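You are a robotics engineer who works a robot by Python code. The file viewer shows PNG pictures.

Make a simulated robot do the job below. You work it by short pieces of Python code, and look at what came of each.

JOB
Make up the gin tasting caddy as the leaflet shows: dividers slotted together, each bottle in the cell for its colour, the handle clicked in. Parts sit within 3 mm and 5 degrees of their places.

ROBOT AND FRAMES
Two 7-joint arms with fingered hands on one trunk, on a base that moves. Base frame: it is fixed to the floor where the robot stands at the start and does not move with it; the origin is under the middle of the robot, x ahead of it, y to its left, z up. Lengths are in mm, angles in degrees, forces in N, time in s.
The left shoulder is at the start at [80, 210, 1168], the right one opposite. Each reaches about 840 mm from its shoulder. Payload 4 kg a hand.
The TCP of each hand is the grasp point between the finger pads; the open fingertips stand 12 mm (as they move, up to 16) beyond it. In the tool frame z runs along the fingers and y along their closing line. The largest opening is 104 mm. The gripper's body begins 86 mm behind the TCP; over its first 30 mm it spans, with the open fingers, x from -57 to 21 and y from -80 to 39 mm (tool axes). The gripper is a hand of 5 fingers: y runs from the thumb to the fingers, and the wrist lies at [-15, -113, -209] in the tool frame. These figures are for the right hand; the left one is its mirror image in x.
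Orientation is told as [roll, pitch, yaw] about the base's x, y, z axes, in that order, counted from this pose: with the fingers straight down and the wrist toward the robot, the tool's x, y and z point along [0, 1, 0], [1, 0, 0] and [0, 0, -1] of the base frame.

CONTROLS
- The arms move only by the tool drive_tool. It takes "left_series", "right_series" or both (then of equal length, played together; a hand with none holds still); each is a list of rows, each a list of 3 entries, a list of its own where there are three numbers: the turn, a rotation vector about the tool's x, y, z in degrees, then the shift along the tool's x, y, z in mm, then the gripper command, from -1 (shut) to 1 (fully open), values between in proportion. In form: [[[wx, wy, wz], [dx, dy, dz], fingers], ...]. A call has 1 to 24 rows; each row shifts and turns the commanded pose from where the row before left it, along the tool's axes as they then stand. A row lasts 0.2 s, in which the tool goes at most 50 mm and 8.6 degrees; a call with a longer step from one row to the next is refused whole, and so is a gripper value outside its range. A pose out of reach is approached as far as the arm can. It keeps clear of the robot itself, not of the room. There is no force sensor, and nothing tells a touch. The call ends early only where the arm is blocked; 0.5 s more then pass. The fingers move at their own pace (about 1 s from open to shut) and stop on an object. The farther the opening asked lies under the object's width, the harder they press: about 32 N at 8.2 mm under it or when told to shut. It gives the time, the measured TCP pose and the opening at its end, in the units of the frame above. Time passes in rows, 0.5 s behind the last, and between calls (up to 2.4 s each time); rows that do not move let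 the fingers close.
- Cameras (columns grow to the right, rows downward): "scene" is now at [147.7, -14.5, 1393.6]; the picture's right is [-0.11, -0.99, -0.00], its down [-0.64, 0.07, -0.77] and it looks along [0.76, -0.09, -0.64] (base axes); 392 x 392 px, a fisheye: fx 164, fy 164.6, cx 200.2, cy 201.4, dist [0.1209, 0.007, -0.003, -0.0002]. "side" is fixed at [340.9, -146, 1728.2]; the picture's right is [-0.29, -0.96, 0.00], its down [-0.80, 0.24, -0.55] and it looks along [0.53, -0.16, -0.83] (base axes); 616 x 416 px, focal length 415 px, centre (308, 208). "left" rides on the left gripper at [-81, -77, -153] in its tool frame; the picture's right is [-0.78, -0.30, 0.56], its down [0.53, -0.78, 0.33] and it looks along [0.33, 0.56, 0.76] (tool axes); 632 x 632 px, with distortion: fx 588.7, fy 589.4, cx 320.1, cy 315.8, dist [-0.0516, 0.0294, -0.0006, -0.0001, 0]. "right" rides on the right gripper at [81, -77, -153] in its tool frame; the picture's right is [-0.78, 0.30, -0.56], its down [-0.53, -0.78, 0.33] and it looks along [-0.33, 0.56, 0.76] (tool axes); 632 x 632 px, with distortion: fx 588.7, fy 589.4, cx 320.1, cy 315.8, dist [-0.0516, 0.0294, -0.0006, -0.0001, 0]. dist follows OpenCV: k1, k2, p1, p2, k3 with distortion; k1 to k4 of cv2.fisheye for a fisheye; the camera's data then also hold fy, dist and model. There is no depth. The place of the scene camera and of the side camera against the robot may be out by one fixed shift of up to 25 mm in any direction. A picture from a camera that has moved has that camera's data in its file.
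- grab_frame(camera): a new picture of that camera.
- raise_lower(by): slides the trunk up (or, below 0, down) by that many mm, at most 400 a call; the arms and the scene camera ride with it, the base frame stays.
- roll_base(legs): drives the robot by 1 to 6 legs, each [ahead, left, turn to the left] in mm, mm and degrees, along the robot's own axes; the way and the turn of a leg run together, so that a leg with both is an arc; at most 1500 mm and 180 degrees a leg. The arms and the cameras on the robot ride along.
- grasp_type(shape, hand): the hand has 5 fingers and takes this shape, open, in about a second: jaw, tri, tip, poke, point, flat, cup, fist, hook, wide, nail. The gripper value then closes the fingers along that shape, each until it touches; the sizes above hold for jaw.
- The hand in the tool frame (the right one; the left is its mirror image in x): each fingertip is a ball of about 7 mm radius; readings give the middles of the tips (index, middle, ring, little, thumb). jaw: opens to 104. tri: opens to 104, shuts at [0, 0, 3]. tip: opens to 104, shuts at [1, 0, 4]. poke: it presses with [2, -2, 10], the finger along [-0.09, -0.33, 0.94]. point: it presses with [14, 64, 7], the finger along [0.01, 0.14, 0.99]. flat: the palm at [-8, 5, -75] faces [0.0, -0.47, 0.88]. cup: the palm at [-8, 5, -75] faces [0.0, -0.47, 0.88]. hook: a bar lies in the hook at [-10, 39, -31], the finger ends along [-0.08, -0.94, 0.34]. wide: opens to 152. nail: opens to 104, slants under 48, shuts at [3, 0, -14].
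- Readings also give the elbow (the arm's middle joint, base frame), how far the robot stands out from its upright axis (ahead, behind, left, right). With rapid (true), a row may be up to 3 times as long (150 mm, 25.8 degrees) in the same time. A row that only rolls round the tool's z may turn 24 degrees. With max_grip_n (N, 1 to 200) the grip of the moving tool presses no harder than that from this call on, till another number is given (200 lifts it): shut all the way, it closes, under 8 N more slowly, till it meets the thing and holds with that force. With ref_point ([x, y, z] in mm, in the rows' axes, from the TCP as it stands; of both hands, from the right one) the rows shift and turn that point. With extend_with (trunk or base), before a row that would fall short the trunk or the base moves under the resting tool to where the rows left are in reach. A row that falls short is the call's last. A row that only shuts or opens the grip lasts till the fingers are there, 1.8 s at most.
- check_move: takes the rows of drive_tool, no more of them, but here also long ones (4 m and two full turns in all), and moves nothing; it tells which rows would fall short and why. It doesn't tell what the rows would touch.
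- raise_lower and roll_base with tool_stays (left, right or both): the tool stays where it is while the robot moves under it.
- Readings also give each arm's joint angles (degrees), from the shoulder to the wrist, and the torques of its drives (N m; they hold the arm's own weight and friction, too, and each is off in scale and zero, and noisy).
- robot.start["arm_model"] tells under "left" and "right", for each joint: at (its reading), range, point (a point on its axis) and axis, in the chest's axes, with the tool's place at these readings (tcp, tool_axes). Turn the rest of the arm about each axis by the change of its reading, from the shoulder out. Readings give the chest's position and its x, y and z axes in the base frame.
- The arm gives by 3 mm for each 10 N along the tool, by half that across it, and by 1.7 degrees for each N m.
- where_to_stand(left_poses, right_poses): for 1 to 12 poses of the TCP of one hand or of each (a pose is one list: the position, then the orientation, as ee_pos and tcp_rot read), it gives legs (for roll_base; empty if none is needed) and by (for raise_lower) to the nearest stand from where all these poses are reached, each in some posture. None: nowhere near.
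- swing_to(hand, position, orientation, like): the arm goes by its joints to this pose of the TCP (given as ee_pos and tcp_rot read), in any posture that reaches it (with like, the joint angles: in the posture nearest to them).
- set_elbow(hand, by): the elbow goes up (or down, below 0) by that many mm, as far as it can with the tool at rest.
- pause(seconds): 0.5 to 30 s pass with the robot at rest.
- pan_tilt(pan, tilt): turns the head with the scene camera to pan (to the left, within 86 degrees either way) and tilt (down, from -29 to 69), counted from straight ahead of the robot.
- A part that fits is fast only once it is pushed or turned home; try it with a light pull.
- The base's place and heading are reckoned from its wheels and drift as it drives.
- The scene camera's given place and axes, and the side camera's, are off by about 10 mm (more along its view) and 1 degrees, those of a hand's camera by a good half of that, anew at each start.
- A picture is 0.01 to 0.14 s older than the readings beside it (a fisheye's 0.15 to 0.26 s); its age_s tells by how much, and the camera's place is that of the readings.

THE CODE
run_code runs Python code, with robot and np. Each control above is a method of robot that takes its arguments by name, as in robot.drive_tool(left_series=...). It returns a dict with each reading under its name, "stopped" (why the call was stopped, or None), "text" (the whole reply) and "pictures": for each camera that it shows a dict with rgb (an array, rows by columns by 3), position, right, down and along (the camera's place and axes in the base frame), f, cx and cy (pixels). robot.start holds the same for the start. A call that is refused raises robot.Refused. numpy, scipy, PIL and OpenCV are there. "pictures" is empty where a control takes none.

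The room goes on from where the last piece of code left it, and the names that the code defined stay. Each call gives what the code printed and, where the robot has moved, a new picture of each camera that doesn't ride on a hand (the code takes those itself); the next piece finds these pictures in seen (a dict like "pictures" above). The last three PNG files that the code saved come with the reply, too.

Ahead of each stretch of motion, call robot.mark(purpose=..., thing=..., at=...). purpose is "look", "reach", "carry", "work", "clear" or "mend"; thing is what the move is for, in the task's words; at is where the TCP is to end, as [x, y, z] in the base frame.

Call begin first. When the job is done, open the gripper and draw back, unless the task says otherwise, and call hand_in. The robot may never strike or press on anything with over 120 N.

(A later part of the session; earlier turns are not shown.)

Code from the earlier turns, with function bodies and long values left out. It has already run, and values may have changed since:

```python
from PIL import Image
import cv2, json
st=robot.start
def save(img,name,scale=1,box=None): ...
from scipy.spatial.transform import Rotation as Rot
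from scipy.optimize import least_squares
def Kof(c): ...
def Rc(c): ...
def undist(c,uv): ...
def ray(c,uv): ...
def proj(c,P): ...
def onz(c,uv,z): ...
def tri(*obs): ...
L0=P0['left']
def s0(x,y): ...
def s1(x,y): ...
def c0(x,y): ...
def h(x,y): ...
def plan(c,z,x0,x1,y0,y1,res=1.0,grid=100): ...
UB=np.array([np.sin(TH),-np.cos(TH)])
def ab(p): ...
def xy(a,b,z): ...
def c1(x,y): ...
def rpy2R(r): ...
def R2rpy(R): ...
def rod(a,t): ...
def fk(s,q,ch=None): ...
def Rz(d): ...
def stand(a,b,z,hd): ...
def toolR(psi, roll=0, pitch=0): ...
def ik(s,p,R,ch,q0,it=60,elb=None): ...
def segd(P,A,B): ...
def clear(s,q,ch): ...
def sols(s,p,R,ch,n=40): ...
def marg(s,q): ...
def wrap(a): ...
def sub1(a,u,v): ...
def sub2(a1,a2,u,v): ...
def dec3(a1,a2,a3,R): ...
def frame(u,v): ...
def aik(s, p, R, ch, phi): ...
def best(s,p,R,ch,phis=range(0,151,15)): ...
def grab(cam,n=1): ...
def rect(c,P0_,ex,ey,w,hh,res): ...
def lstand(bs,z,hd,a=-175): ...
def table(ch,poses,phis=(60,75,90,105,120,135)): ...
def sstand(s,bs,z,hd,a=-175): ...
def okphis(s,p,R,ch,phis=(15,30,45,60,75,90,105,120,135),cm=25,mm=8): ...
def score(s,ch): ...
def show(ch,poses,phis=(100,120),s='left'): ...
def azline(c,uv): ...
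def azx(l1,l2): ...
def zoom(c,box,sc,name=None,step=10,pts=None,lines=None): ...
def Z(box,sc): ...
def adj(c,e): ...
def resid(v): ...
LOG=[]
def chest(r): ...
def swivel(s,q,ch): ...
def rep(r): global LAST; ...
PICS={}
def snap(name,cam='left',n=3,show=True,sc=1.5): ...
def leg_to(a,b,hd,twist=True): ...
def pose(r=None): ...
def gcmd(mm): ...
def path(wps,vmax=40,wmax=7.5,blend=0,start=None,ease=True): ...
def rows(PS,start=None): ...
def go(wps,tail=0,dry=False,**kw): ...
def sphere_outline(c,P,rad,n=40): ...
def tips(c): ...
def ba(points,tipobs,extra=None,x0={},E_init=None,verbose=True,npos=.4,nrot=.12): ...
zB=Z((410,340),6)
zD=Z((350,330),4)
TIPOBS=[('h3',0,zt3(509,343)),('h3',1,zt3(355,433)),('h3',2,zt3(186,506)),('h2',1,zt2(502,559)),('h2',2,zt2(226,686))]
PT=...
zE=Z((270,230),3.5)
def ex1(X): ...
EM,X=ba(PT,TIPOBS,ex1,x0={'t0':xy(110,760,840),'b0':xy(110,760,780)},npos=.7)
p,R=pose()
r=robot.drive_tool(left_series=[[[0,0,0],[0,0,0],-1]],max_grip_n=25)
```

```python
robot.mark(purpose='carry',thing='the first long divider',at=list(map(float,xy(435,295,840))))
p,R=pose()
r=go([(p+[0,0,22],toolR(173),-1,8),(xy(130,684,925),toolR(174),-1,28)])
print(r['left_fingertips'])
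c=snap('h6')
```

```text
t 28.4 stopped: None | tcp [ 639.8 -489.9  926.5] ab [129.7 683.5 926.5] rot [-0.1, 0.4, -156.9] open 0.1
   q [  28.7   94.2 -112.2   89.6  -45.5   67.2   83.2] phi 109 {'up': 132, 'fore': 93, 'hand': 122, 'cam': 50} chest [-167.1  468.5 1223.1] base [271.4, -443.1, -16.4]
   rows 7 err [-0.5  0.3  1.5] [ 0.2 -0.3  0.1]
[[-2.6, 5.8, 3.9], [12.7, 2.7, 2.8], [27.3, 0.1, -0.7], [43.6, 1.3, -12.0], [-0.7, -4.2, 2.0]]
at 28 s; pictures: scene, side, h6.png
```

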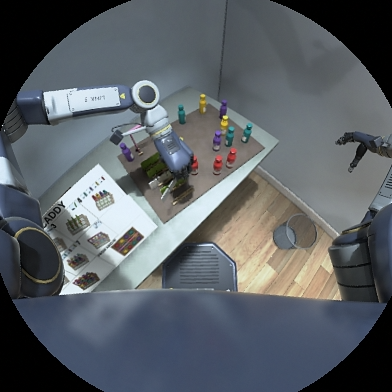

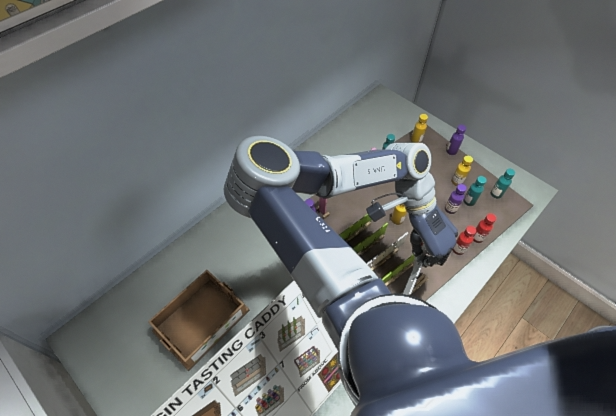

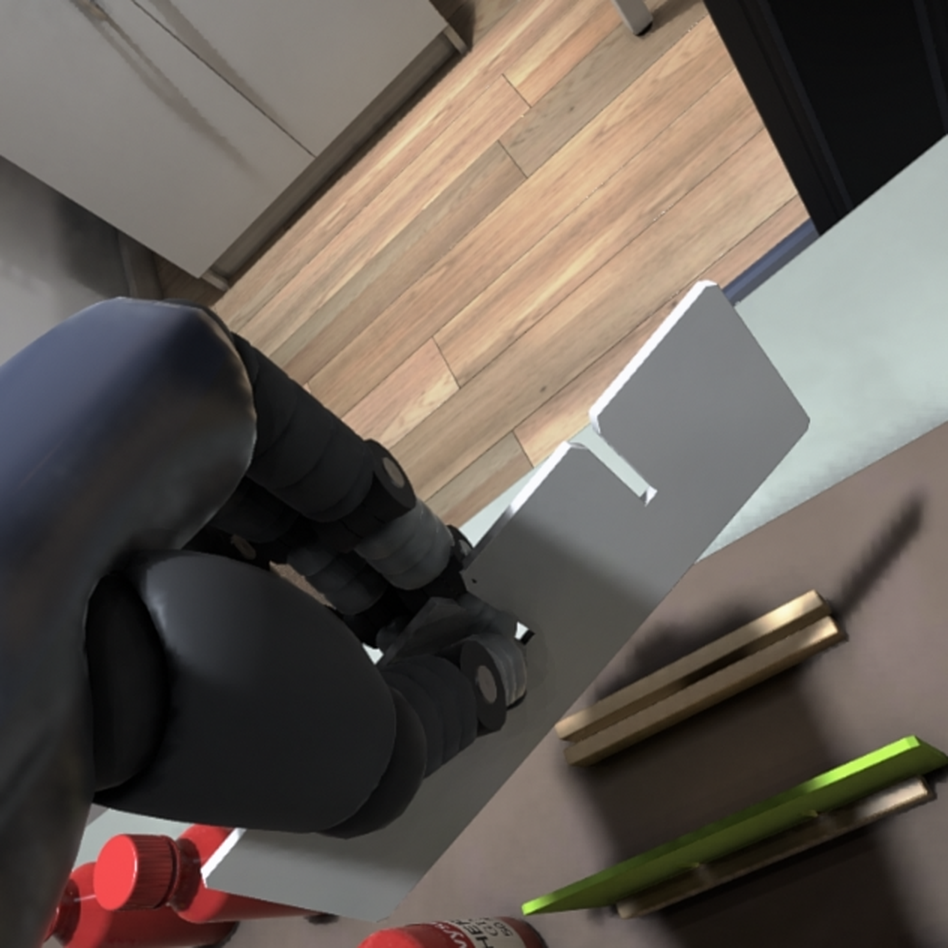

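```python
zoom(PICS['h6'],(330,170,560,440),4.5,'a.png'); zoom(PICS['h6'],(110,500,370,632),4.5,'b.png')
```

```text
at 28 s; pictures: a.png, b.png
```

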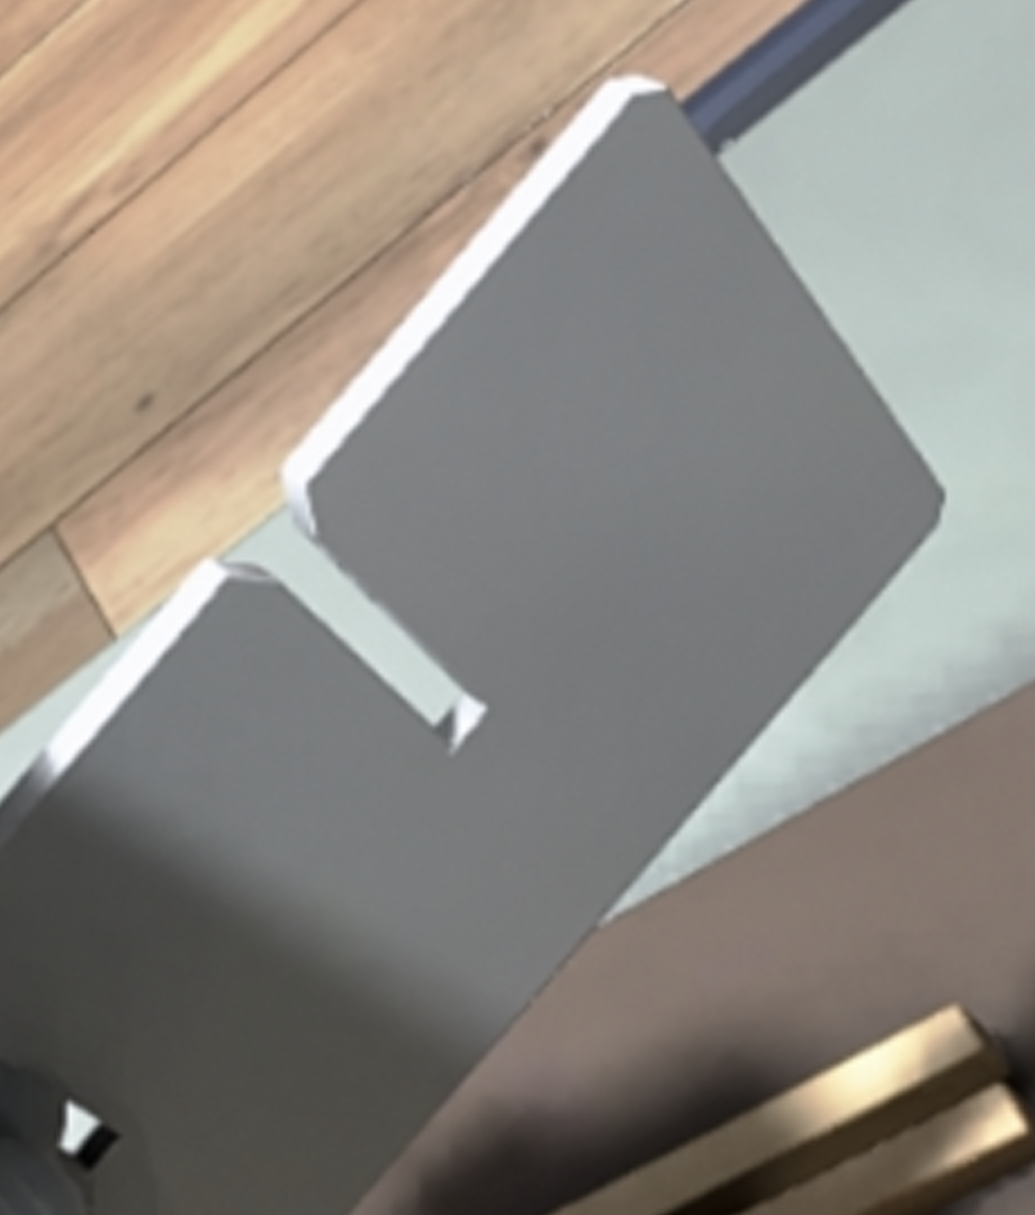

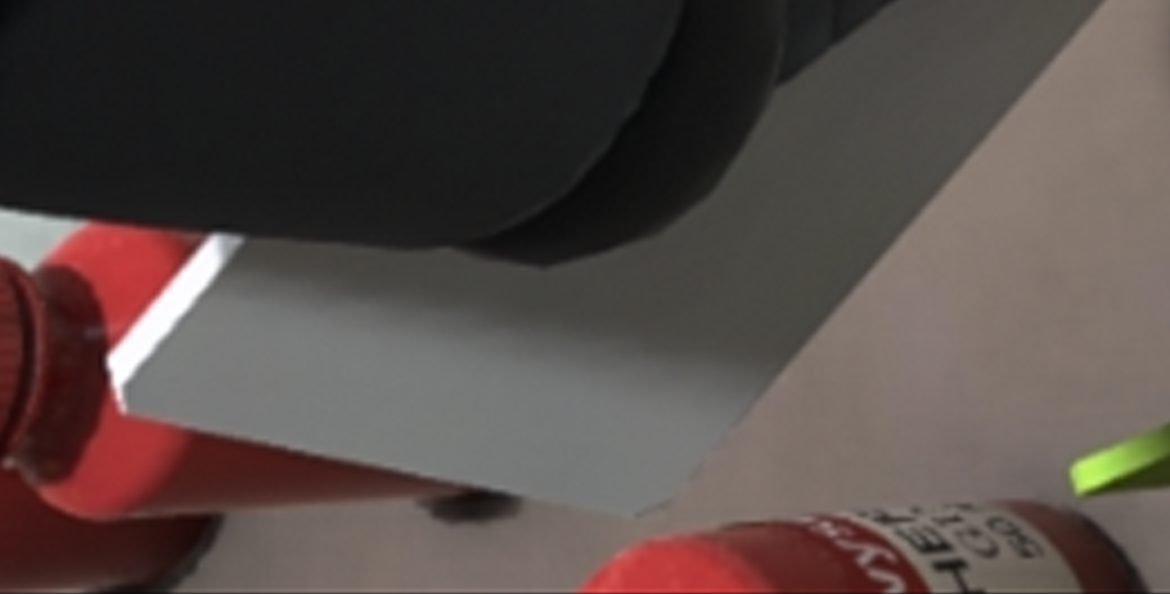

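```python
zF=Z((330,170),4.5); zG=Z((110,500),4.5)
def cam(n): return adj(PICS[n],EM)
def longpts(d):
    L,H,P,D,w,cc,mw,cd,t=d; y=-t/2
    return dict(TL1=(-L/2+cc,y,0),TL2=(-L/2,y,cc),BL1=(-L/2,y,H-cc),BL2=(-L/2+cc,y,H),TR1=(L/2-cc,y,0),TR2=(L/2,y,cc),BR1=(L/2,y,H-cc),BR2=(L/2-cc,y,H),
      m1=(-P-mw/2,y,0),m2=(-P+mw/2,y,0),k1=(-P-w/2,y,cd),k2=(-P+w/2,y,cd),d1=(-P-w/2,y,D),d2=(-P+w/2,y,D),c1=(-w/2,y,D),c2=(w/2,y,D),fTL=(-L/2+cc,-y,0),fm1=(-P-mw/2,-y,0),fm2=(-P+mw/2,-y,0),fTR=(L/2-cc,-y,0),fc1=(-mw/2,-y,0),fc2=(mw/2,-y,0))
O6=dict(TL1=zF(633,95),TL2=zF(668,89),BL1=zF(945,493),BL2=zF(938,526),m1=zF(306,486),m2=zF(230,578),k1=zF(317,535),k2=zF(276,583),d1=zF(489,709),d2=zF(453,753),c1=zF(120,1134),c2=zF(88,1173),fTL=zF(610,78),fm1=zF(282,469),fm2=zF(209,558),TR1=zG(123,387),TR2=zG(125,412),BR1=zG(636,517),BR2=zG(671,504),fTR=zG(104,362))
O4=dict(fTL=zE(944,46),fm1=zE(556,299),fm2=zE(474,349),fc1=zE(157,553),fc2=zE(82,605),d1=zE(687,444),d2=zE(657,462),c1=zE(315,666),TL1=zE(960,76),TL2=zE(994,70),BL1=zE(1137,298))
def T6(v): return Rot.from_rotvec(np.radians(v[3:6])).as_matrix(),np.array(v[:3])
def f(v):
    M=longpts(np.r_[156.5,v[12:]]); r=[]
    for n,Ob,vv in (('h6',O6,v[:6]),('h4',O4,v[6:12])):
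        p,R=pose(PICS[n]['read']); Rl,tl=T6(vv); r+=list((proj(cam(n),[p+R@(Rl@np.array(M[k])+tl) for k in Ob])-np.array(list(Ob.values()))).ravel())
    return np.array(r)
s=least_squares(f,[-8,0,-15,-10,0,-20,-8,3,-15,0,0,0,55,39.5,28,3.4,2,7.4,3,2.8]); print(np.round(s.x,2).tolist(),np.sqrt(np.mean(s.fun**2)))
DL=np.r_[156.5,s.x[12:]]; Rl,tl=T6(s.x[:6]); print(Rot.from_matrix(Rl).as_euler('ZXY',degrees=True)); print(np.round(Rl,3).tolist())
print([Rl.T@(np.array(t)-tl) for t in LAST['left_fingertips']])
```

```text
[-8.02, 5.67, -15.76, 9.82, 2.58, -22.89, -7.69, 2.32, -15.45, -0.41, -0.56, 0.07, 54.92, 39.84, 27.96, 3.6, 1.96, 7.66, 3.62, 2.73] 0.6291538495637564
[-23.3   9.    4.5]
[[0.92, 0.391, 0.01], [-0.383, 0.907, -0.175], [-0.077, 0.157, 0.985]]
[array([ 3.4,  5.3, 19.4]), array([18.8,  8.3, 19. ]), array([33.5, 11.1, 16.2]), array([48.9, 16.8,  5. ]), array([ 9.1, -3.3, 19.3])]
at 28 s; pictures: none, as the robot has not moved
```

```python
HELD=(Rl,tl)
def hold(pp,Rp):
    R=Rp@HELD[0].T; return pp-R@HELD[1],R
def part(r=None):
    p,R=pose(r); return p+R@HELD[1],R@HELD[0]
def sim(PS,phi=None,every=1):
    ch=chest(LAST); q=np.array(LAST['left_joint angles']); phi=swivel('left',q,ch) if phi is None else phi
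    for i,(p,R,g) in enumerate(PS):
        Q=aik('left',p,R,ch,phi)
        if not Q: print(i,ab(p),'--'); continue
        qn=min(Q,key=lambda x:np.abs(x-q).max()); dq=np.abs(qn-q).max(); q=qn
        if i%every==0 or i==len(PS)-1: print(i,ab(p),np.round(q),'m',round(marg('left',q)),'dq',round(dq),{k:round(v) for k,v in clear('left',q,ch).items()})
pp,Rp=part(); print(ab(pp),R2rpy(Rp))
W=[hold(xy(a,b,z),toolR(180))+(-1,) for a,b,z in [(260,675,975),(350,630,980),(410,500,950),(430,400,925)]]
PS=go(W,dry=True,blend=.8); sim(PS)
sim([hold(xy(436,286,z),toolR(180))+(-1,) for z in (915,880,850)])
```

```text
[124.8 674.9 942.2] [   4.6    9.4 -133.6]
14 rows; every row is in reach
0 [147.8 683.5 931. ] [  29.   94. -112.   85.  -44.   72.   78.] m 30 dq 5 {'up': 131, 'fore': 96, 'hand': 120, 'cam': 45}
1 [184.1 683.4 939.9] [  28.   93. -112.   75.  -41.   83.   68.] m 31 dq 11 {'up': 128, 'fore': 106, 'hand': 114, 'cam': 58}
2 [220.4 683.4 948.8] [  26.   92. -111.   65.  -40.   94.   60.] m 21 dq 11 {'up': 124, 'fore': 116, 'hand': 113, 'cam': 90}
3 [256.1 679.8 956.2] [  23.   90. -111.   53.  -41.  105.   51.] m 10 dq 12 {'up': 118, 'fore': 121, 'hand': 115, 'cam': 128}
4 [290.3 668.  960.1] [  24.   90. -111.   47.  -44.  110.   45.] m 5 dq 6 {'up': 116, 'fore': 126, 'hand': 111, 'cam': 151}
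5 [323.5 651.1 961.9] [  25.   89. -111.   41.  -46.  114.   40.] m 1 dq 6 {'up': 113, 'fore': 131, 'hand': 111, 'cam': 173}
6 [350.3 628.4 960.3] --
7 [368.3 597.6 954. ] --
8 [383.6 564.4 946.4] --
9 [398.8 531.2 938.7] --
10 [410.8 497.  930.5] --
11 [418.9 461.7 921.8] --
12 [426.  426.1 912.9] --
13 [429.5 408.3 908.4] --
0 [435.5 294.3 898.4] --
1 [435.5 294.3 863.4] [  64.   79. -114.   38.  -82.  114.   -4.] m 1 dq 88 {'up': 68, 'fore': 79, 'hand': 174, 'cam': 270}
2 [435.5 294.3 833.4] [  62.   75. -114.   32.  -84.  111.   -7.] m 4 dq 5 {'up': 50, 'fore': 62, 'hand': 189, 'cam': 277}
at 28 s; pictures: scene, side
```

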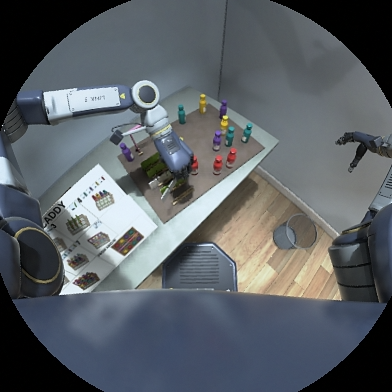

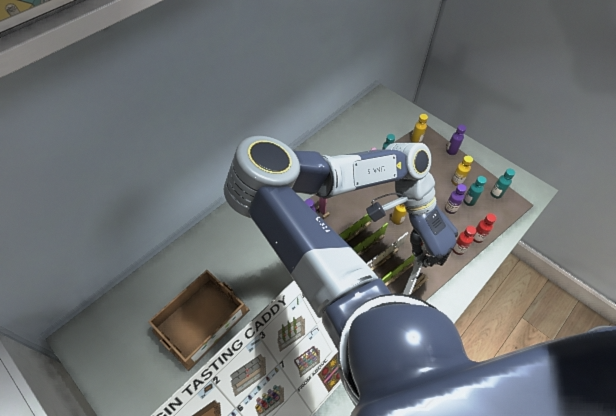

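```python
r=robot.drive_tool(left_series=[[[0,0,0],[0,0,0],-1]]*2,max_grip_n=10); rep(r); print(r['left_fingertips'])
c=snap('h7')
```

```text
t 29.3 stopped: None | tcp [ 639.9 -490.2  926. ] ab [129.6 683.8 926. ] rot [-0.1, 0.4, -156.9] open 0.1
   q [  28.6   94.1 -112.2   89.5  -45.6   67.2   83.2] phi 109 {'up': 132, 'fore': 92, 'hand': 123, 'cam': 50} chest [-167.1  468.8 1223.1] base [271.4, -443.1, -16.4]
[[-7.5, 4.3, 4.0], [10.7, 3.9, 4.4], [27.3, 0.1, -0.7], [43.6, 1.3, -12.0], [-0.8, -7.0, 3.4]]
at 29 s; pictures: scene, side, h7.png
```

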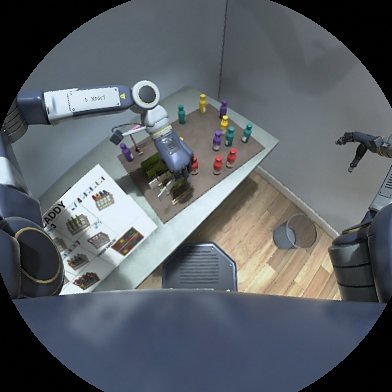

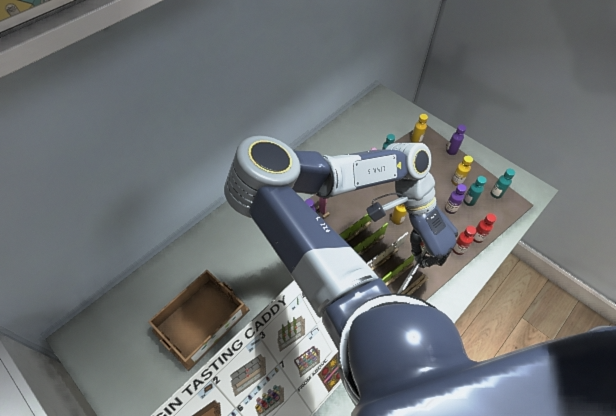

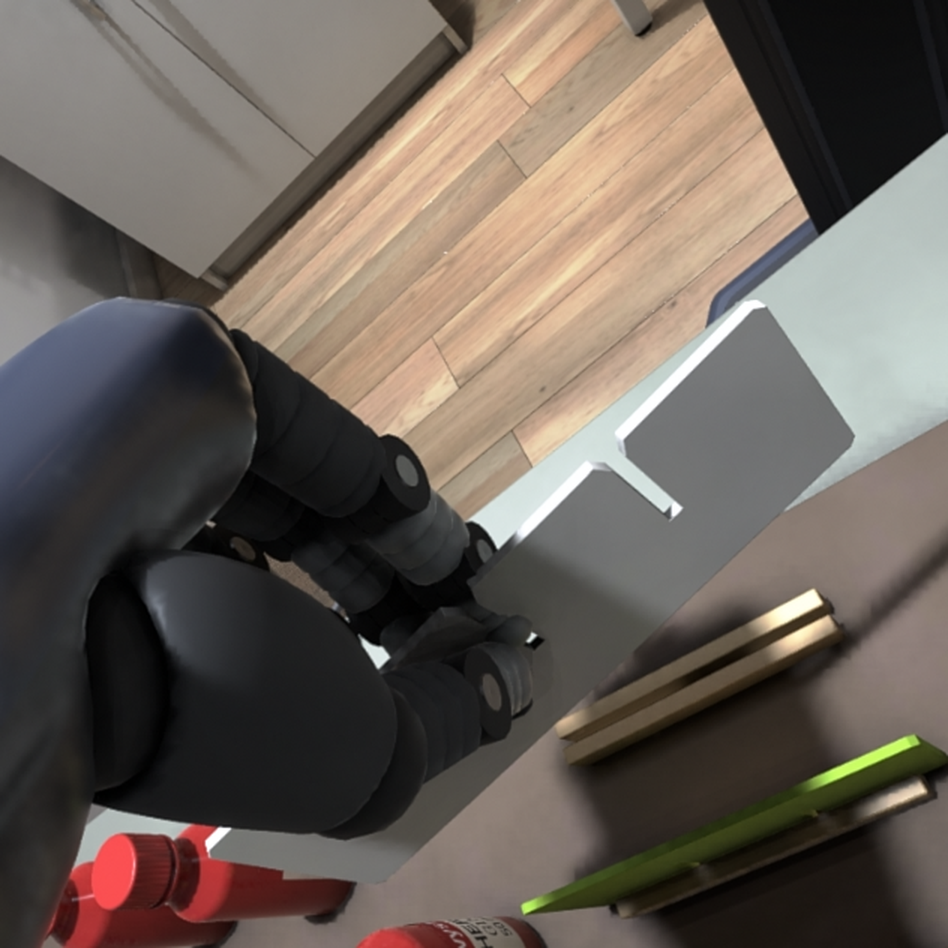

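```python
from scipy.ndimage import map_coordinates, gaussian_filter
def prep(c):
    if 'g' not in c: c['g']=[gaussian_filter(np.sqrt(c['rgb'][...,k].astype(float)+4)*16,.7) for k in range(3)]
    return c['g']
def samples(segs,step=3,trim=.12):
    P=[];D=[];I=[]
    for i,(a,b) in enumerate(segs):
        a=np.array(a,float);b=np.array(b,float);L=np.linalg.norm(b-a); n=max(int(L/step),1); tr=min(trim,1.5/L)
        for t in (np.linspace(tr,1-tr,n) if n>1 else [.5]): P.append(a+(b-a)*t);D.append((b-a)/L);I.append(i)
    return np.array(P),np.array(D),np.array(I)
def findedges(c,g,P,D,rng,thr=2.5,mask=None):
    uv=proj(c,P); t=proj(c,P+D*.5)-uv; t/=np.linalg.norm(t,axis=1)[:,None]+1e-9; n=np.c_[-t[:,1],t[:,0]]
    s=np.arange(-rng-1,rng+1.01,.25); H,W=g[0].shape; G=0
    for ch_ in g:
        v=0
        for k in (-1.5,0,1.5):
            q=uv[:,None]+n[:,None]*s[None,:,None]+t[:,None]*k; v=v+map_coordinates(ch_,[q[...,1],q[...,0]],order=1,mode='nearest')/3
        G=G+((v[:,4:]-v[:,:-4]))**2
    G=np.sqrt(G/3); s=s[2:-2]; pk=np.zeros_like(G,bool); pk[:,1:-1]=(G[:,1:-1]>=G[:,:-2])&(G[:,1:-1]>G[:,2:])
    sc=np.where(pk,np.sqrt(G)*np.exp(-.5*(s/(rng*.7))**2),0); j=sc.argmax(1); ii=np.arange(len(P)); j=np.clip(j,1,len(s)-2)
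    a,b,cc=G[ii,j-1],G[ii,j],G[ii,j+1]; off=s[j]+.25*.5*(a-cc)/np.minimum(a-2*b+cc,-1e-6)
    ok=(sc.max(1)>0)&(b>thr)&(uv[:,0]>3)&(uv[:,0]<W-4)&(uv[:,1]>3)&(uv[:,1]<H-4)&(((P-c['position'])@np.array(c['along']))>20)
    if mask is not None: ok&=~mask[np.clip(uv[:,1].round().astype(int),0,H-1),np.clip(uv[:,0].round().astype(int),0,W-1)]
    return uv+n*off[:,None],n,ok
def polymask(polys):
    m=np.zeros((632,632),np.uint8)
    for p in polys: cv2.fillPoly(m,[np.array(p,np.int32)],1)
    return m>0
HANDSHUT=[(0,232),(70,192),(150,202),(170,225),(255,285),(292,305),(292,330),(338,352),(338,385),(375,410),(375,470),(340,500),(290,535),(235,565),(60,545),(30,632),(0,632)]
def longsegs(d=None):
    L,H,P,D,w,cc,mw,cd,t=DL if d is None else d; y=-t/2; S=[((-L/2,y,cc),(-L/2,y,H-cc)),((L/2,y,cc),(L/2,y,H-cc)),((-L/2+cc,y,H),(L/2-cc,y,H))]
    xs=[-L/2+cc,-P-mw/2,-P+mw/2,-mw/2,mw/2,P-mw/2,P+mw/2,L/2-cc]
    for i in range(0,8,2): S+=[((xs[i],yy,0),(xs[i+1],yy,0)) for yy in (y,-y)]
    for x in (-P,0,P): S+=[((x-w/2,y,cd),(x-w/2,y,D)),((x+w/2,y,cd),(x+w/2,y,D)),((x-w/2,y,D),(x+w/2,y,D))]
    return S
def fitheld(n,segs,H0,ranges=(6,4,2.5,1.5),mask=None,out='a.png',box=(100,130,632,632),sc=2.2,prior=(3,3,3,8,8,8)):
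    c=cam(n); g=prep(PICS[n]); p,R=pose(PICS[n]['read']); P,D,I=samples(segs,2); v=np.zeros(6)
    def TT(v): Rl=H0[0]@Rot.from_rotvec(np.radians(v[3:])).as_matrix(); return Rl,H0[1]+v[:3]
    def Wd(v,P): Rl,tl=TT(v); return (P@Rl.T+tl)@R.T+p
    for rg in ranges:
        m,nn,ok=findedges(c,g,Wd(v,P),D@(R@TT(v)[0]).T,rg,mask=mask)
        s=least_squares(lambda v:np.r_[((proj(c,Wd(v,P[ok]))-m[ok])*nn[ok]).sum(1)/.5,v/np.array(prior)],v,loss='cauchy'); v=s.x
    Rl,tl=TT(v); sd=np.sqrt(np.diag(np.linalg.inv(s.jac.T@s.jac)))
    print('held: t',tl,'yaw,pitch,roll',Rot.from_matrix(Rl).as_euler('ZXY',degrees=True),'n',ok.sum(),'med',round(np.median(np.abs(s.fun[:-6]))*.5,2),'sd',np.round(sd,2).tolist())
    if out: zoom(c,box,sc,out,lines=[proj(c,Wd(v,np.linspace(a,b,6))) for a,b in segs])
    return Rl,tl
def ptsheld(n,M,Ob,H0):
    p,R=pose(PICS[n]['read'])
    def f(v):
        Rl=H0[0]@Rot.from_rotvec(np.radians(v[3:])).as_matrix(); return np.r_[(proj(cam(n),[p+R@(Rl@np.array(M[k])+H0[1]+v[:3]) for k in Ob])-np.array(list(Ob.values()))).ravel(),v/10]
    v=least_squares(f,np.zeros(6)).x; return H0[0]@Rot.from_rotvec(np.radians(v[3:])).as_matrix(),H0[1]+v[:3]
H=ptsheld('h7',longpts(DL),dict(TL2=h(766,305),BL1=h(854,436),d1=h(683,510),m1=h(622,442),TR2=h(212,860),BR1=h(383,883)),HELD)
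MSH=polymask([HANDSHUT])
HELD=fitheld('h7',longsegs(),H,ranges=(3,2,1.5),mask=MSH)
```

```text
held: t [ -9.4   2.1 -16.2] yaw,pitch,roll [-14.7   7.3   1.2] n 197 med 0.18 sd [0.04, 0.06, 0.09, 0.05, 0.07, 0.05]
at 29 s; pictures: a.png
```

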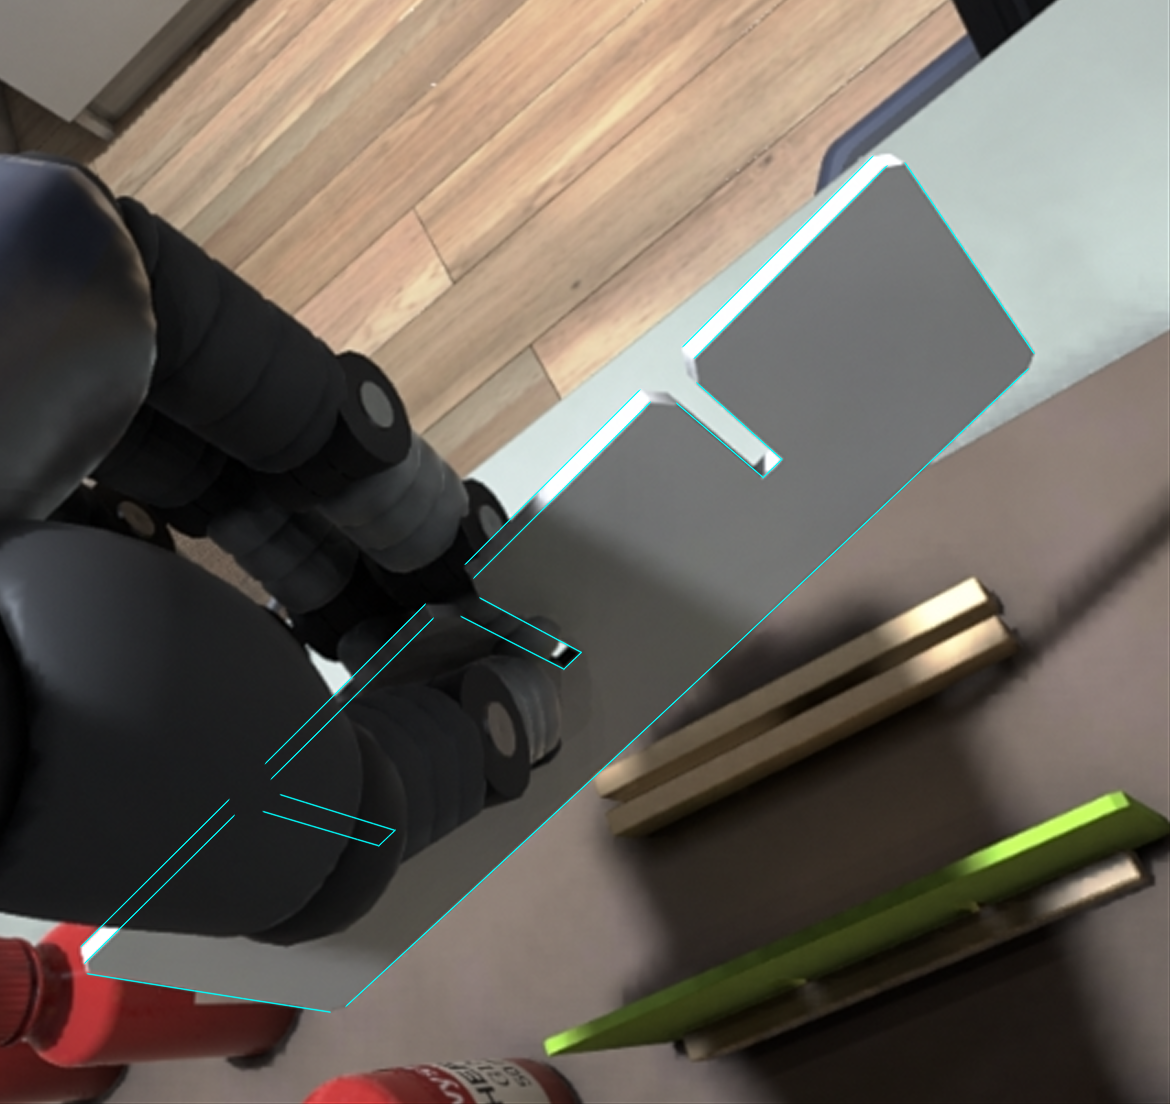

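```python
ch=chest(LAST)
for dz in (0,25,50):
  for db in (0,-70):
    ch2=(ch[0]+[UB[0]*db,UB[1]*db,dz],ch[1]); print('dz',dz,'db',db)
    for nm,(a,b,z) in dict(via=(350,630,965),in2=(420,430,925),up=(436,286,912),down=(436,286,848)).items():
        line='  '+nm.ljust(5)
        for phi in (108,120,130):
            Q=[q for q in aik('left',*hold(xy(a,b,z),toolR(180)),ch2,phi) if q[5]>0]
            line+=f' | {np.round(Q[0])[[2,3,5]]} c{min(clear("left",Q[0],ch2).values()):.0f}' if Q else ' | --'
        print(line)
```

```text
dz 0 db 0
  via   | [-110.   42.  109.] c110 | [-121.   42.  106.] c113 | [-131.   42.  104.] c113
  in2   | [-112.   46.  112.] c96 | [-123.   46.  109.] c115 | [-132.   46.  106.] c129
  up    | [-112.   42.  114.] c86 | [-123.   42.  110.] c107 | [-132.   42.  107.] c121
  down  | [-113.   33.  110.] c51 | [-124.   33.  106.] c69 | [-133.   33.  104.] c81
dz 0 db -70
  via   | -- | [-121.   17.  115.] c103 | [-131.   17.  114.] c111
  in2   | [-111.   38.  113.] c92 | [-122.   38.  110.] c108 | [-132.   38.  108.] c120
  up    | [-112.   42.  114.] c88 | [-123.   42.  110.] c107 | [-132.   42.  107.] c120
  down  | [-113.   33.  109.] c54 | [-124.   33.  106.] c71 | [-133.   33.  104.] c82
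dz 25 db 0
  via   | [-111.   40.  107.] c113 | [-122.   40.  105.] c113 | [-131.   40.  103.] c113
  in2   | [-112.   43.  111.] c109 | [-123.   43.  107.] c128 | [-133.   43.  104.] c140
  up    | [-113.   39.  112.] c98 | [-124.   39.  109.] c118 | [-133.   39.  106.] c132
  down  | [-113.   27.  108.] c60 | [-124.   27.  105.] c76 | [-134.   27.  103.] c88
dz 25 db -70
  via   | [-109.   13.  115.] c102 | [-121.   13.  114.] c112 | [-131.   13.  113.] c113
  in2   | [-112.   34.  111.] c104 | [-123.   34.  108.] c120 | [-132.   34.  106.] c132
  up    | [-113.   39.  112.] c100 | [-124.   39.  108.] c119 | [-133.   39.  105.] c132
  down  | [-113.   27.  108.] c63 | [-124.   27.  105.] c78 | [-134.   27.  103.] c89
dz 50 db 0
  via   | [-111.   38.  106.] c113 | [-123.   38.  103.] c113 | [-132.   38.  102.] c113
  in2   | [-113.   40.  109.] c121 | [-124.   40.  105.] c139 | [-133.   40.  103.] c140
  up    | [-113.   35.  111.] c108 | [-124.   35.  107.] c127 | [-133.   35.  104.] c141
  down  | [-112.   20.  106.] c67 | [-124.   20.  104.] c80 | [-133.   20.  103.] c90
dz 50 db -70
  via   | [-109.    6.  115.] c108 | [-121.    6.  114.] c113 | [-131.    6.  114.] c113
  in2   | [-112.   31.  110.] c116 | [-123.   31.  107.] c131 | [-133.   31.  106.] c140
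  up    | [-113.   35.  110.] c110 | [-124.   35.  107.] c129 | [-133.   35.  104.] c141
  down  | [-112.   20.  106.] c70 | [-124.   20.  104.] c82 | [-133.   20.  103.] c92
at 29 s; pictures: none, as the robot has not moved
```

```python
p_,R_=pose(PICS['h3']['read']); CT=np.array([-81,-76.8,-153.2]); CR=R_.T@Rc(PICS['h3'])
def vcam(p,R):
    c=dict(PICS['h7']); c['position']=p+R@CT; c['right'],c['down'],c['along']=(R@CR).T; return adj(c,EM)
def boxl(cen,yaw,ha,hb,z0,z1):
    ua=Rz(29+yaw)@[1,0,0.]; ub=Rz(29+yaw)@[0,-1,0.]; C=[np.r_[cen[:2],0]+sa*ha*ua+sb*hb*ub for sa,sb in((-1,-1),(-1,1),(1,1),(1,-1))]
    return [(C[i]+[0,0,z],C[(i+1)%4]+[0,0,z]) for i in range(4) for z in (z0,z1)]+[(q+[0,0,z0],q+[0,0,z1]) for q in C]
ims=[]
for a,b,z in [(410,500,950),(425,430,930),(436,360,920),(436,286,912)]:
    c=vcam(*hold(xy(a,b,z),toolR(180))); ims.append(zoom(c,(0,0,632,632),.85,lines=[proj(c,np.linspace(u,v,12)) for u,v in boxl(xy(418,286,0),-2.5,62,82,790,838)]))
Image.fromarray(np.vstack([np.hstack(ims[:2]),np.hstack(ims[2:])])).save('a.png')
```

```text
at 29 s; pictures: a.png
```

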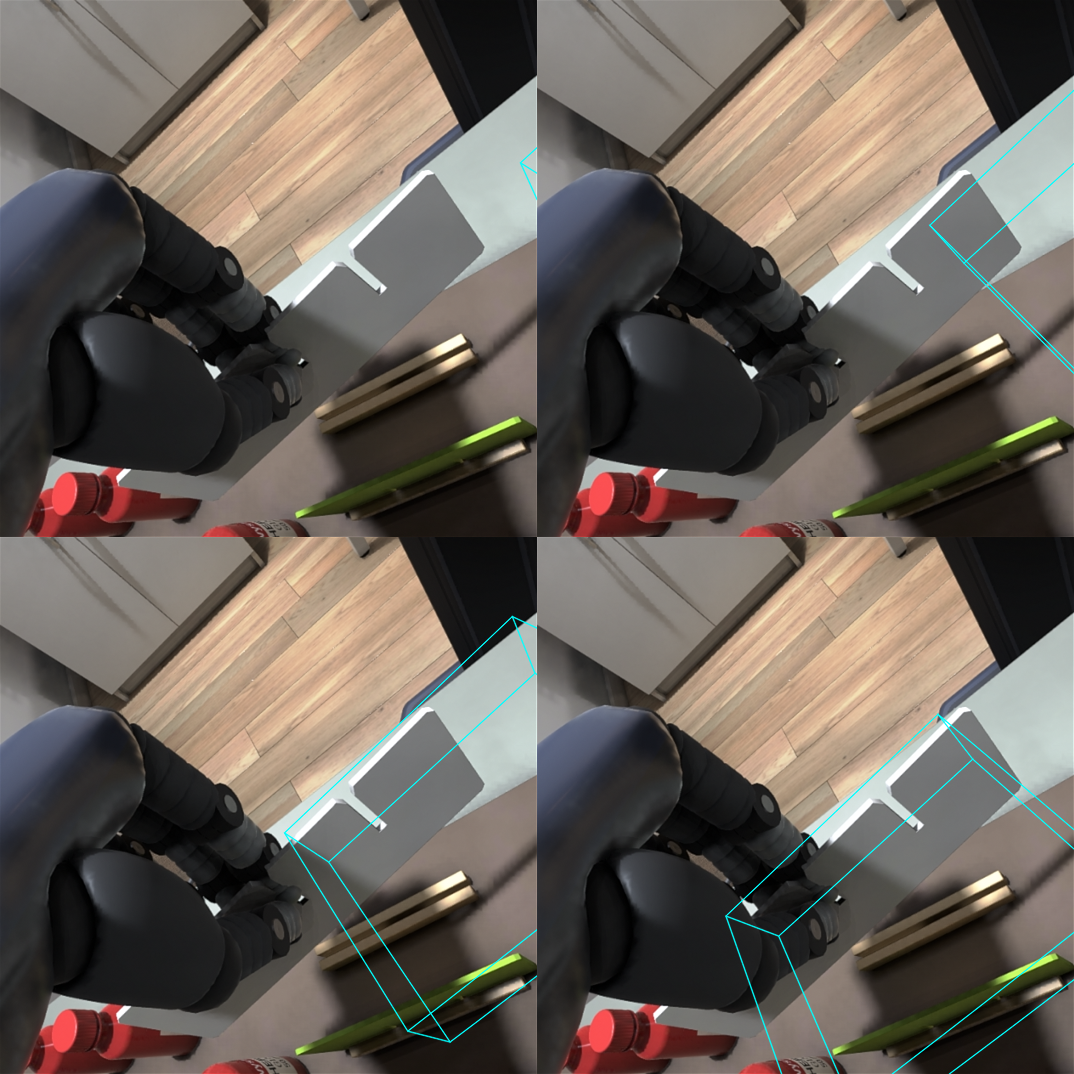

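```python
W=[hold(xy(a,b,z),toolR(psi))+(-1,) for a,b,z,psi in [(260,672,968,185),(345,625,968,180),(410,500,948,180),(434,365,928,180)]]
r=go(W,blend=.8,vmax=38)
c=snap('h8')
```

```text
t 32.8 stopped: None | tcp [752.1 -74.  912.9] ab [429.6 374.2 912.9] rot [0.7, -7.7, -165.2] open 0.1
   q [  60.9   88.5 -120.1   45.7  -59.1  111.5   12. ] phi 118 {'up': 112, 'fore': 131, 'hand': 151, 'cam': 248} chest [-165.4  467.8 1222.3] base [271.4, -443.1, -16.4]
   rows 15 err [-1.8 -0.9  1.1] [-0.1  0.3  0.4]
at 33 s; pictures: scene, side, h8.png
```

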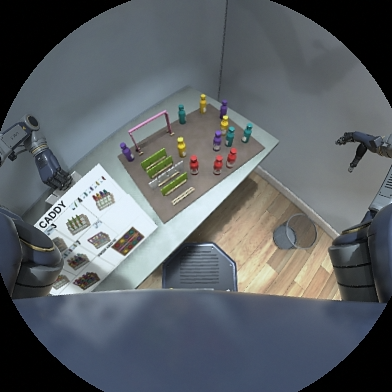

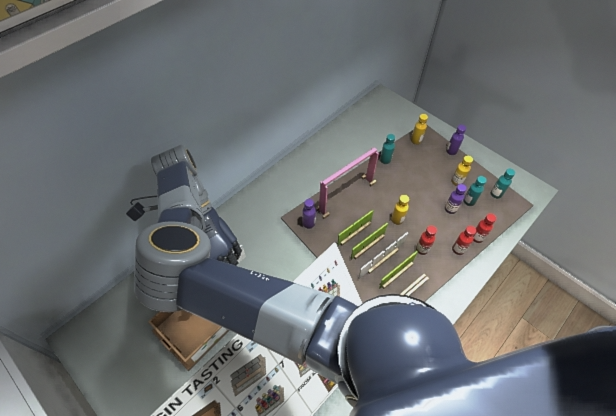

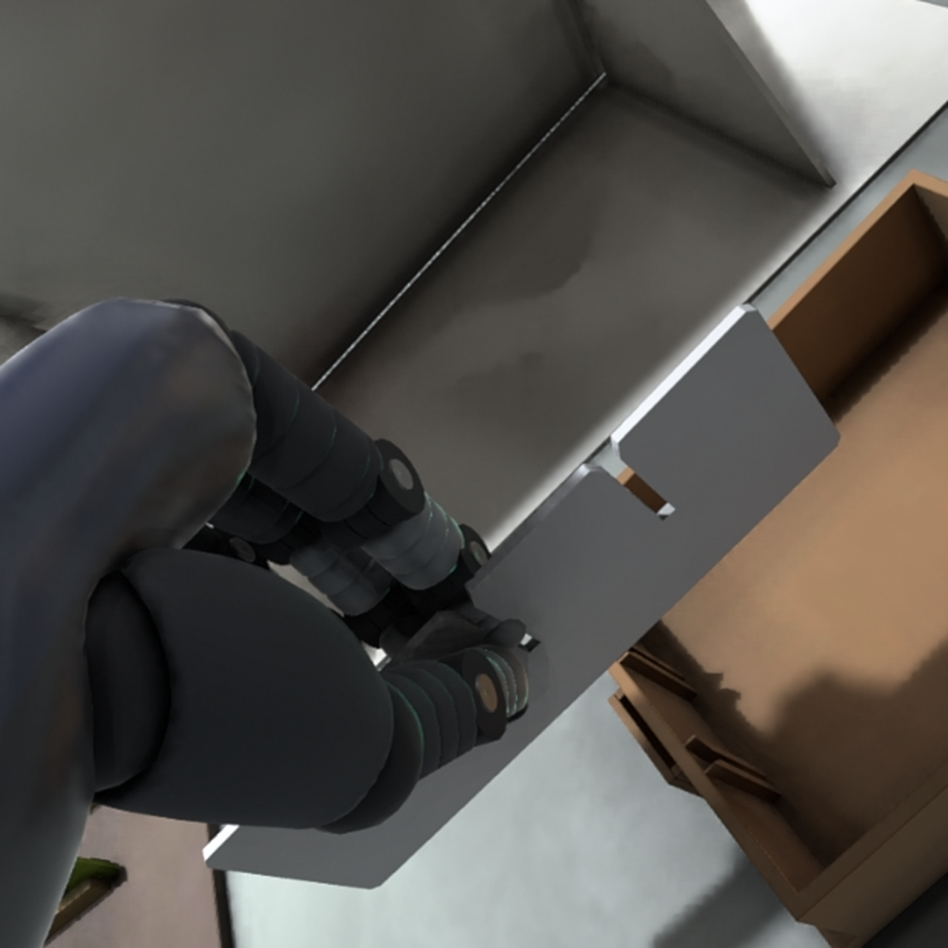

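```python
HELD=fitheld('h8',longsegs(),HELD,ranges=(12,8,5,3,1.5),mask=MSH,out=None)
def gam(c,gm=.6): return (255*(c['rgb']/255.)**gm).astype(np.uint8)
zoom(gam(PICS['h8']),(395,400,632,632),5,'a.png'); zoom(gam(PICS['h8']),(500,90,632,300),5,'b.png'); zoom(gam(L0,.8),(370,0,632,130),5,'c.png')
```

```text
held: t [ -8.3   2.6 -14.8] yaw,pitch,roll [-15.8   6.    2.1] n 209 med 0.13 sd [0.05, 0.07, 0.1, 0.05, 0.07, 0.05]
at 33 s; pictures: a.png, b.png, c.png
```

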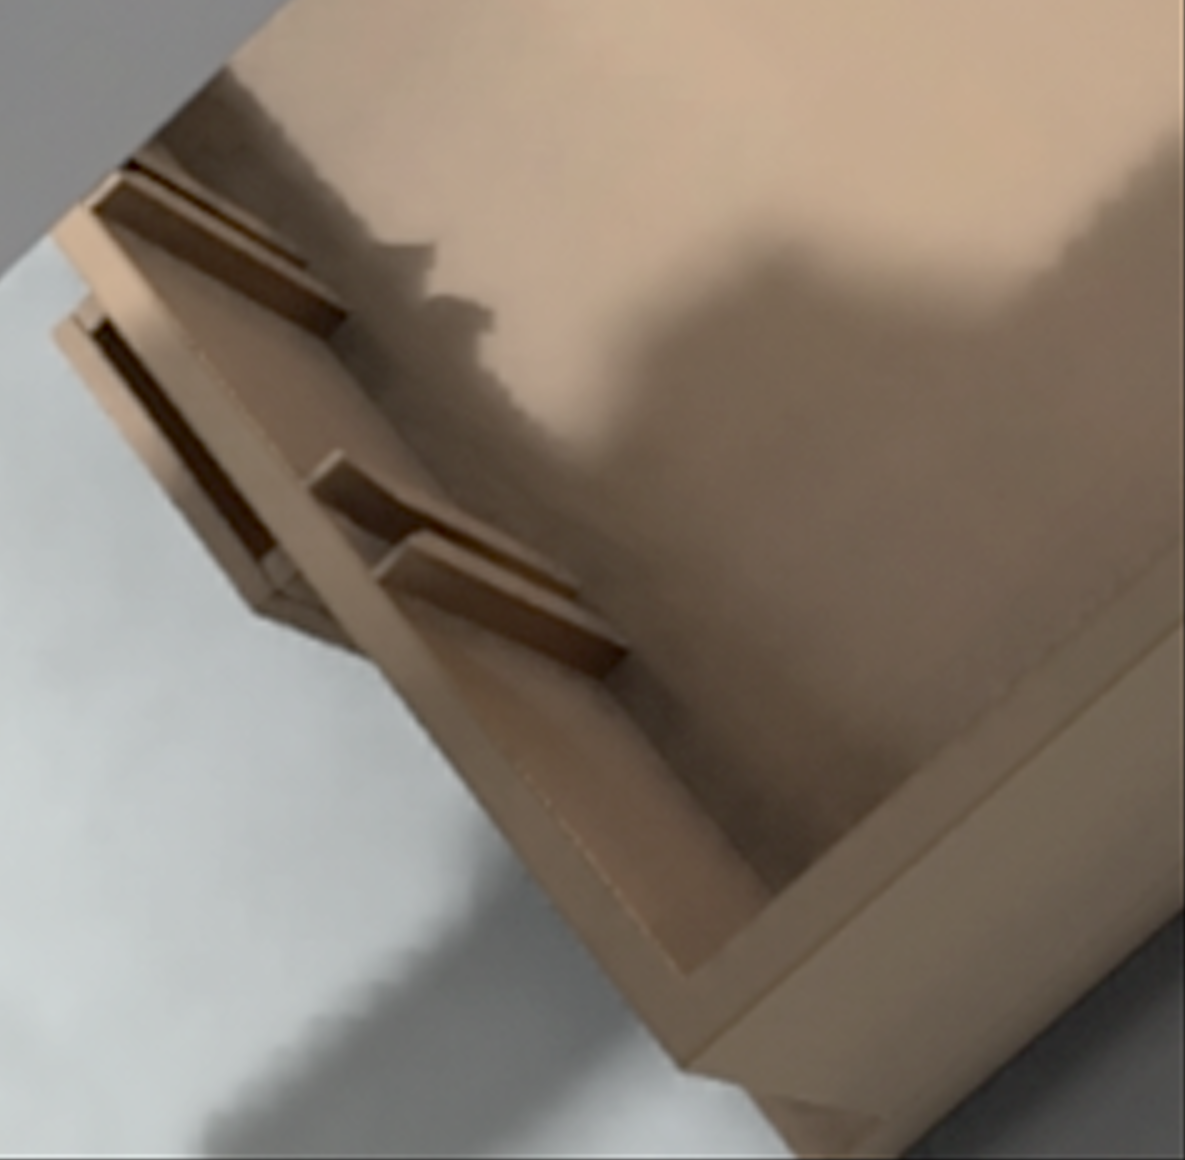

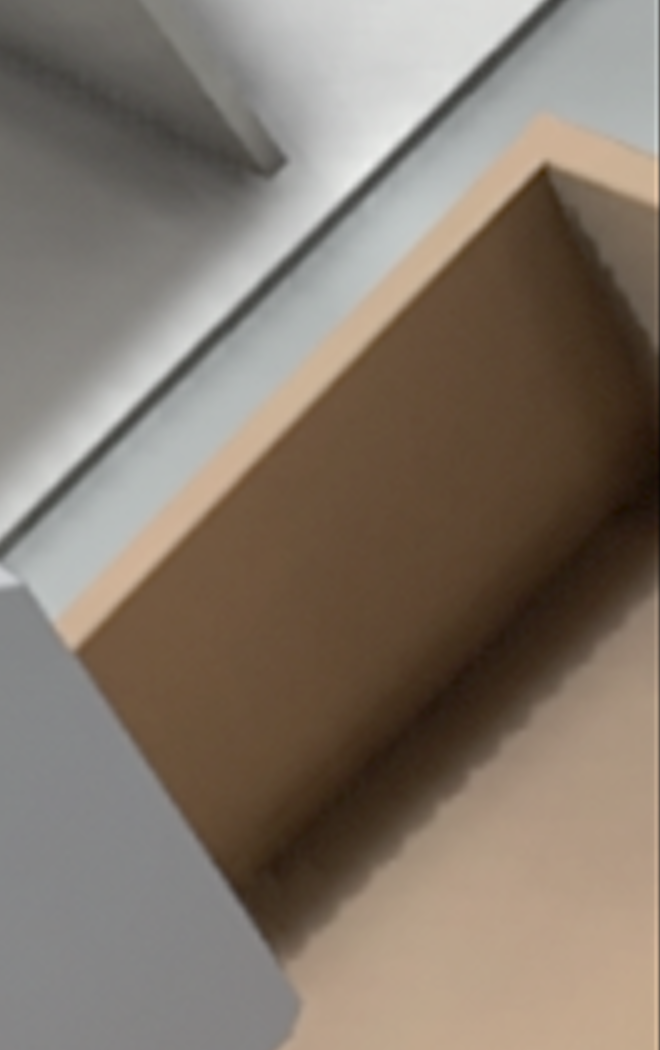

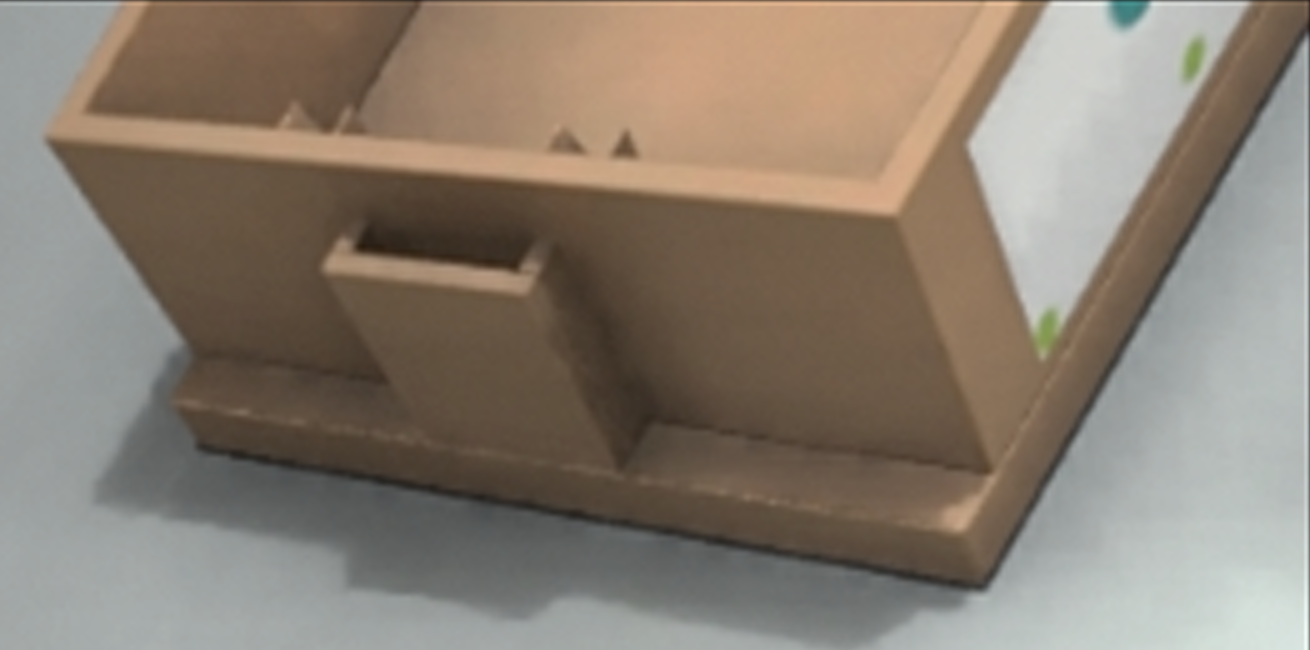

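```python
zH=Z((395,400),5); zI=Z((500,90),5); zJ=Z((370,0),5)
PICS['L0']=dict(L0); PICS['L0']['read']={k:v for k,v in st.items() if k!='pictures'}
TD=dict(hl=83,hw=63,tw=4,hh=47,fl=10,ap=9,gp=20,gm=6,gw=4,gl=5.5,gz=3,sw=15,sz=10)
def traypts(d):
    hl,hw,tw,hh,fl,ap,gp,gm,gw,gl,gz,sw,sz=[d[k] for k in TD]; il=hl-tw; iw=hw-tw
    return dict(oBR=(hl,hw,0),iBR=(il,iw,0),oFL=(-hl,-hw,0),iFL=(-il,-iw,0),oBL=(-hl,hw,0),iBL=(-il,iw,0),oFR=(hl,-hw,0),iFR=(il,-iw,0),wFL=(-hl,-hw,-hh),wBL=(-hl,hw,-hh),wBR=(hl,hw,-hh),
      aFL=(-hl-ap,-hw,-hh),aBL=(-hl-ap,hw,-hh),bFL=(-hl-ap,-hw,-hh-fl),bBL=(-hl-ap,hw,-hh-fl),sLB=(-hl-ap,sw,-sz),sLF=(-hl-ap,-sw,-sz),sLFb=(-hl-ap,-sw,-hh),sRF=(hl+ap,-sw,-sz),sRB=(hl+ap,sw,-sz),
      gRB1=(il-gl,gp-gm,-gz),gRB2=(il-gl,gp+gm,-gz),gRB3=(il-gl,gp+gw,-hh),gRB4=(il,gp+gw,-hh),gRF2=(il-gl,-gp+gm,-gz),gRF3=(il-gl,-gp+gw,-hh),gRF4=(il,-gp+gw,-hh),
      gLB1=(-il+gl,gp-gm,-gz),gLB2=(-il+gl,gp+gm,-gz),gLF1=(-il+gl,-gp-gm,-gz),gLF2=(-il+gl,-gp+gm,-gz))
TO={'h8':dict(oBR=zH(682,1068),iBR=zH(687,975),oFL=zI(543,116),iFL=zI(547,163),gRB1=zH(341,452),gRB2=zH(416,531),gRB3=zH(630,651),gRB4=zH(604,679),gRF2=zH(122,173),gRF3=zH(349,316),gRF4=zH(328,339),sRF=zH(52,332),sRB=zH(256,611)),
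'L0':dict(oBL=zJ(47,136),iBL=zJ(86,110),oFL=zJ(899,214),iFL=zJ(877,181),wFL=zJ(992,472),wBL=zJ(200,354),aFL=zJ(962,533),aBL=zJ(172,402),bFL=zJ(987,588),bBL=zJ(197,445),sLB=zJ(322,267),sLF=zJ(532,291),sLFb=zJ(622,470),gLB2=zJ(295,102),gLB1=zJ(350,106),gLF2=zJ(562,128),gLF1=zJ(628,130))}
def trayT(v): return Rz(29+v[3]-90),xy(v[0],v[1],v[2])
def trayW(v,P): R,t=trayT(v); return np.array(P,float)@R.T+t
def f(v):
    d=dict(zip(TD,v[8:])); M=traypts(d); r=[]
    for n,vv in (('h8',v[:4]),('L0',v[4:8])): r+=list((proj(cam(n),trayW(vv,[M[k] for k in TO[n]]))-np.array(list(TO[n].values()))).ravel())
    return np.r_[r,(v[2]-v[6])/1.,(d['hl']-d['tw']-78.9)/.2]
s=least_squares(f,np.r_[418,286,838,2.5,418,286,838,2.5,list(TD.values())]); print(s.x[:8],dict(zip(TD,np.round(s.x[8:],1).tolist())),np.sqrt(np.mean(s.fun**2)))
TD=dict(zip(TD,s.x[8:])); TRAY=s.x[:4].copy(); print(np.round(s.fun,1))
```

```text
[421.7 289.  836.6   2.1 420.  285.5 836.6   2.4] {'hl': 82.9, 'hw': 62.8, 'tw': 4.0, 'hh': 45.0, 'fl': 11.1, 'ap': 7.9, 'gp': 20.0, 'gm': 4.3, 'gw': 4.8, 'gl': 3.7, 'gz': -0.1, 'sw': 15.5, 'sz': 9.9} 0.5281165445265242
[ 0.2 -0.3 -0.1 -0.3  0.2 -0.2 -0.2  0.1  0.2  0.1 -1.   1.7  0.9 -0.5 -0.2 -0.3 -0.3  0.1  1.1 -0.6 -0.2  0.1 -0.2 -0.2 -0.   0.1 -0.1  0.1 -0.5  0.5 -0.7
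  0.2  0.6 -0.2  0.7  0.4 -0.8 -0.5  0.1 -0.4 -0.7 -0.9 -0.4 -0.4  1.1 -0.1  0.3  0.2 -1.   0.4  0.6  0.7  0.6  0.4  0.5  0.4  0.2 -0.8 -0.5 -0.2  0.  -0. ]
at 33 s; pictures: none, as the robot has not moved
```

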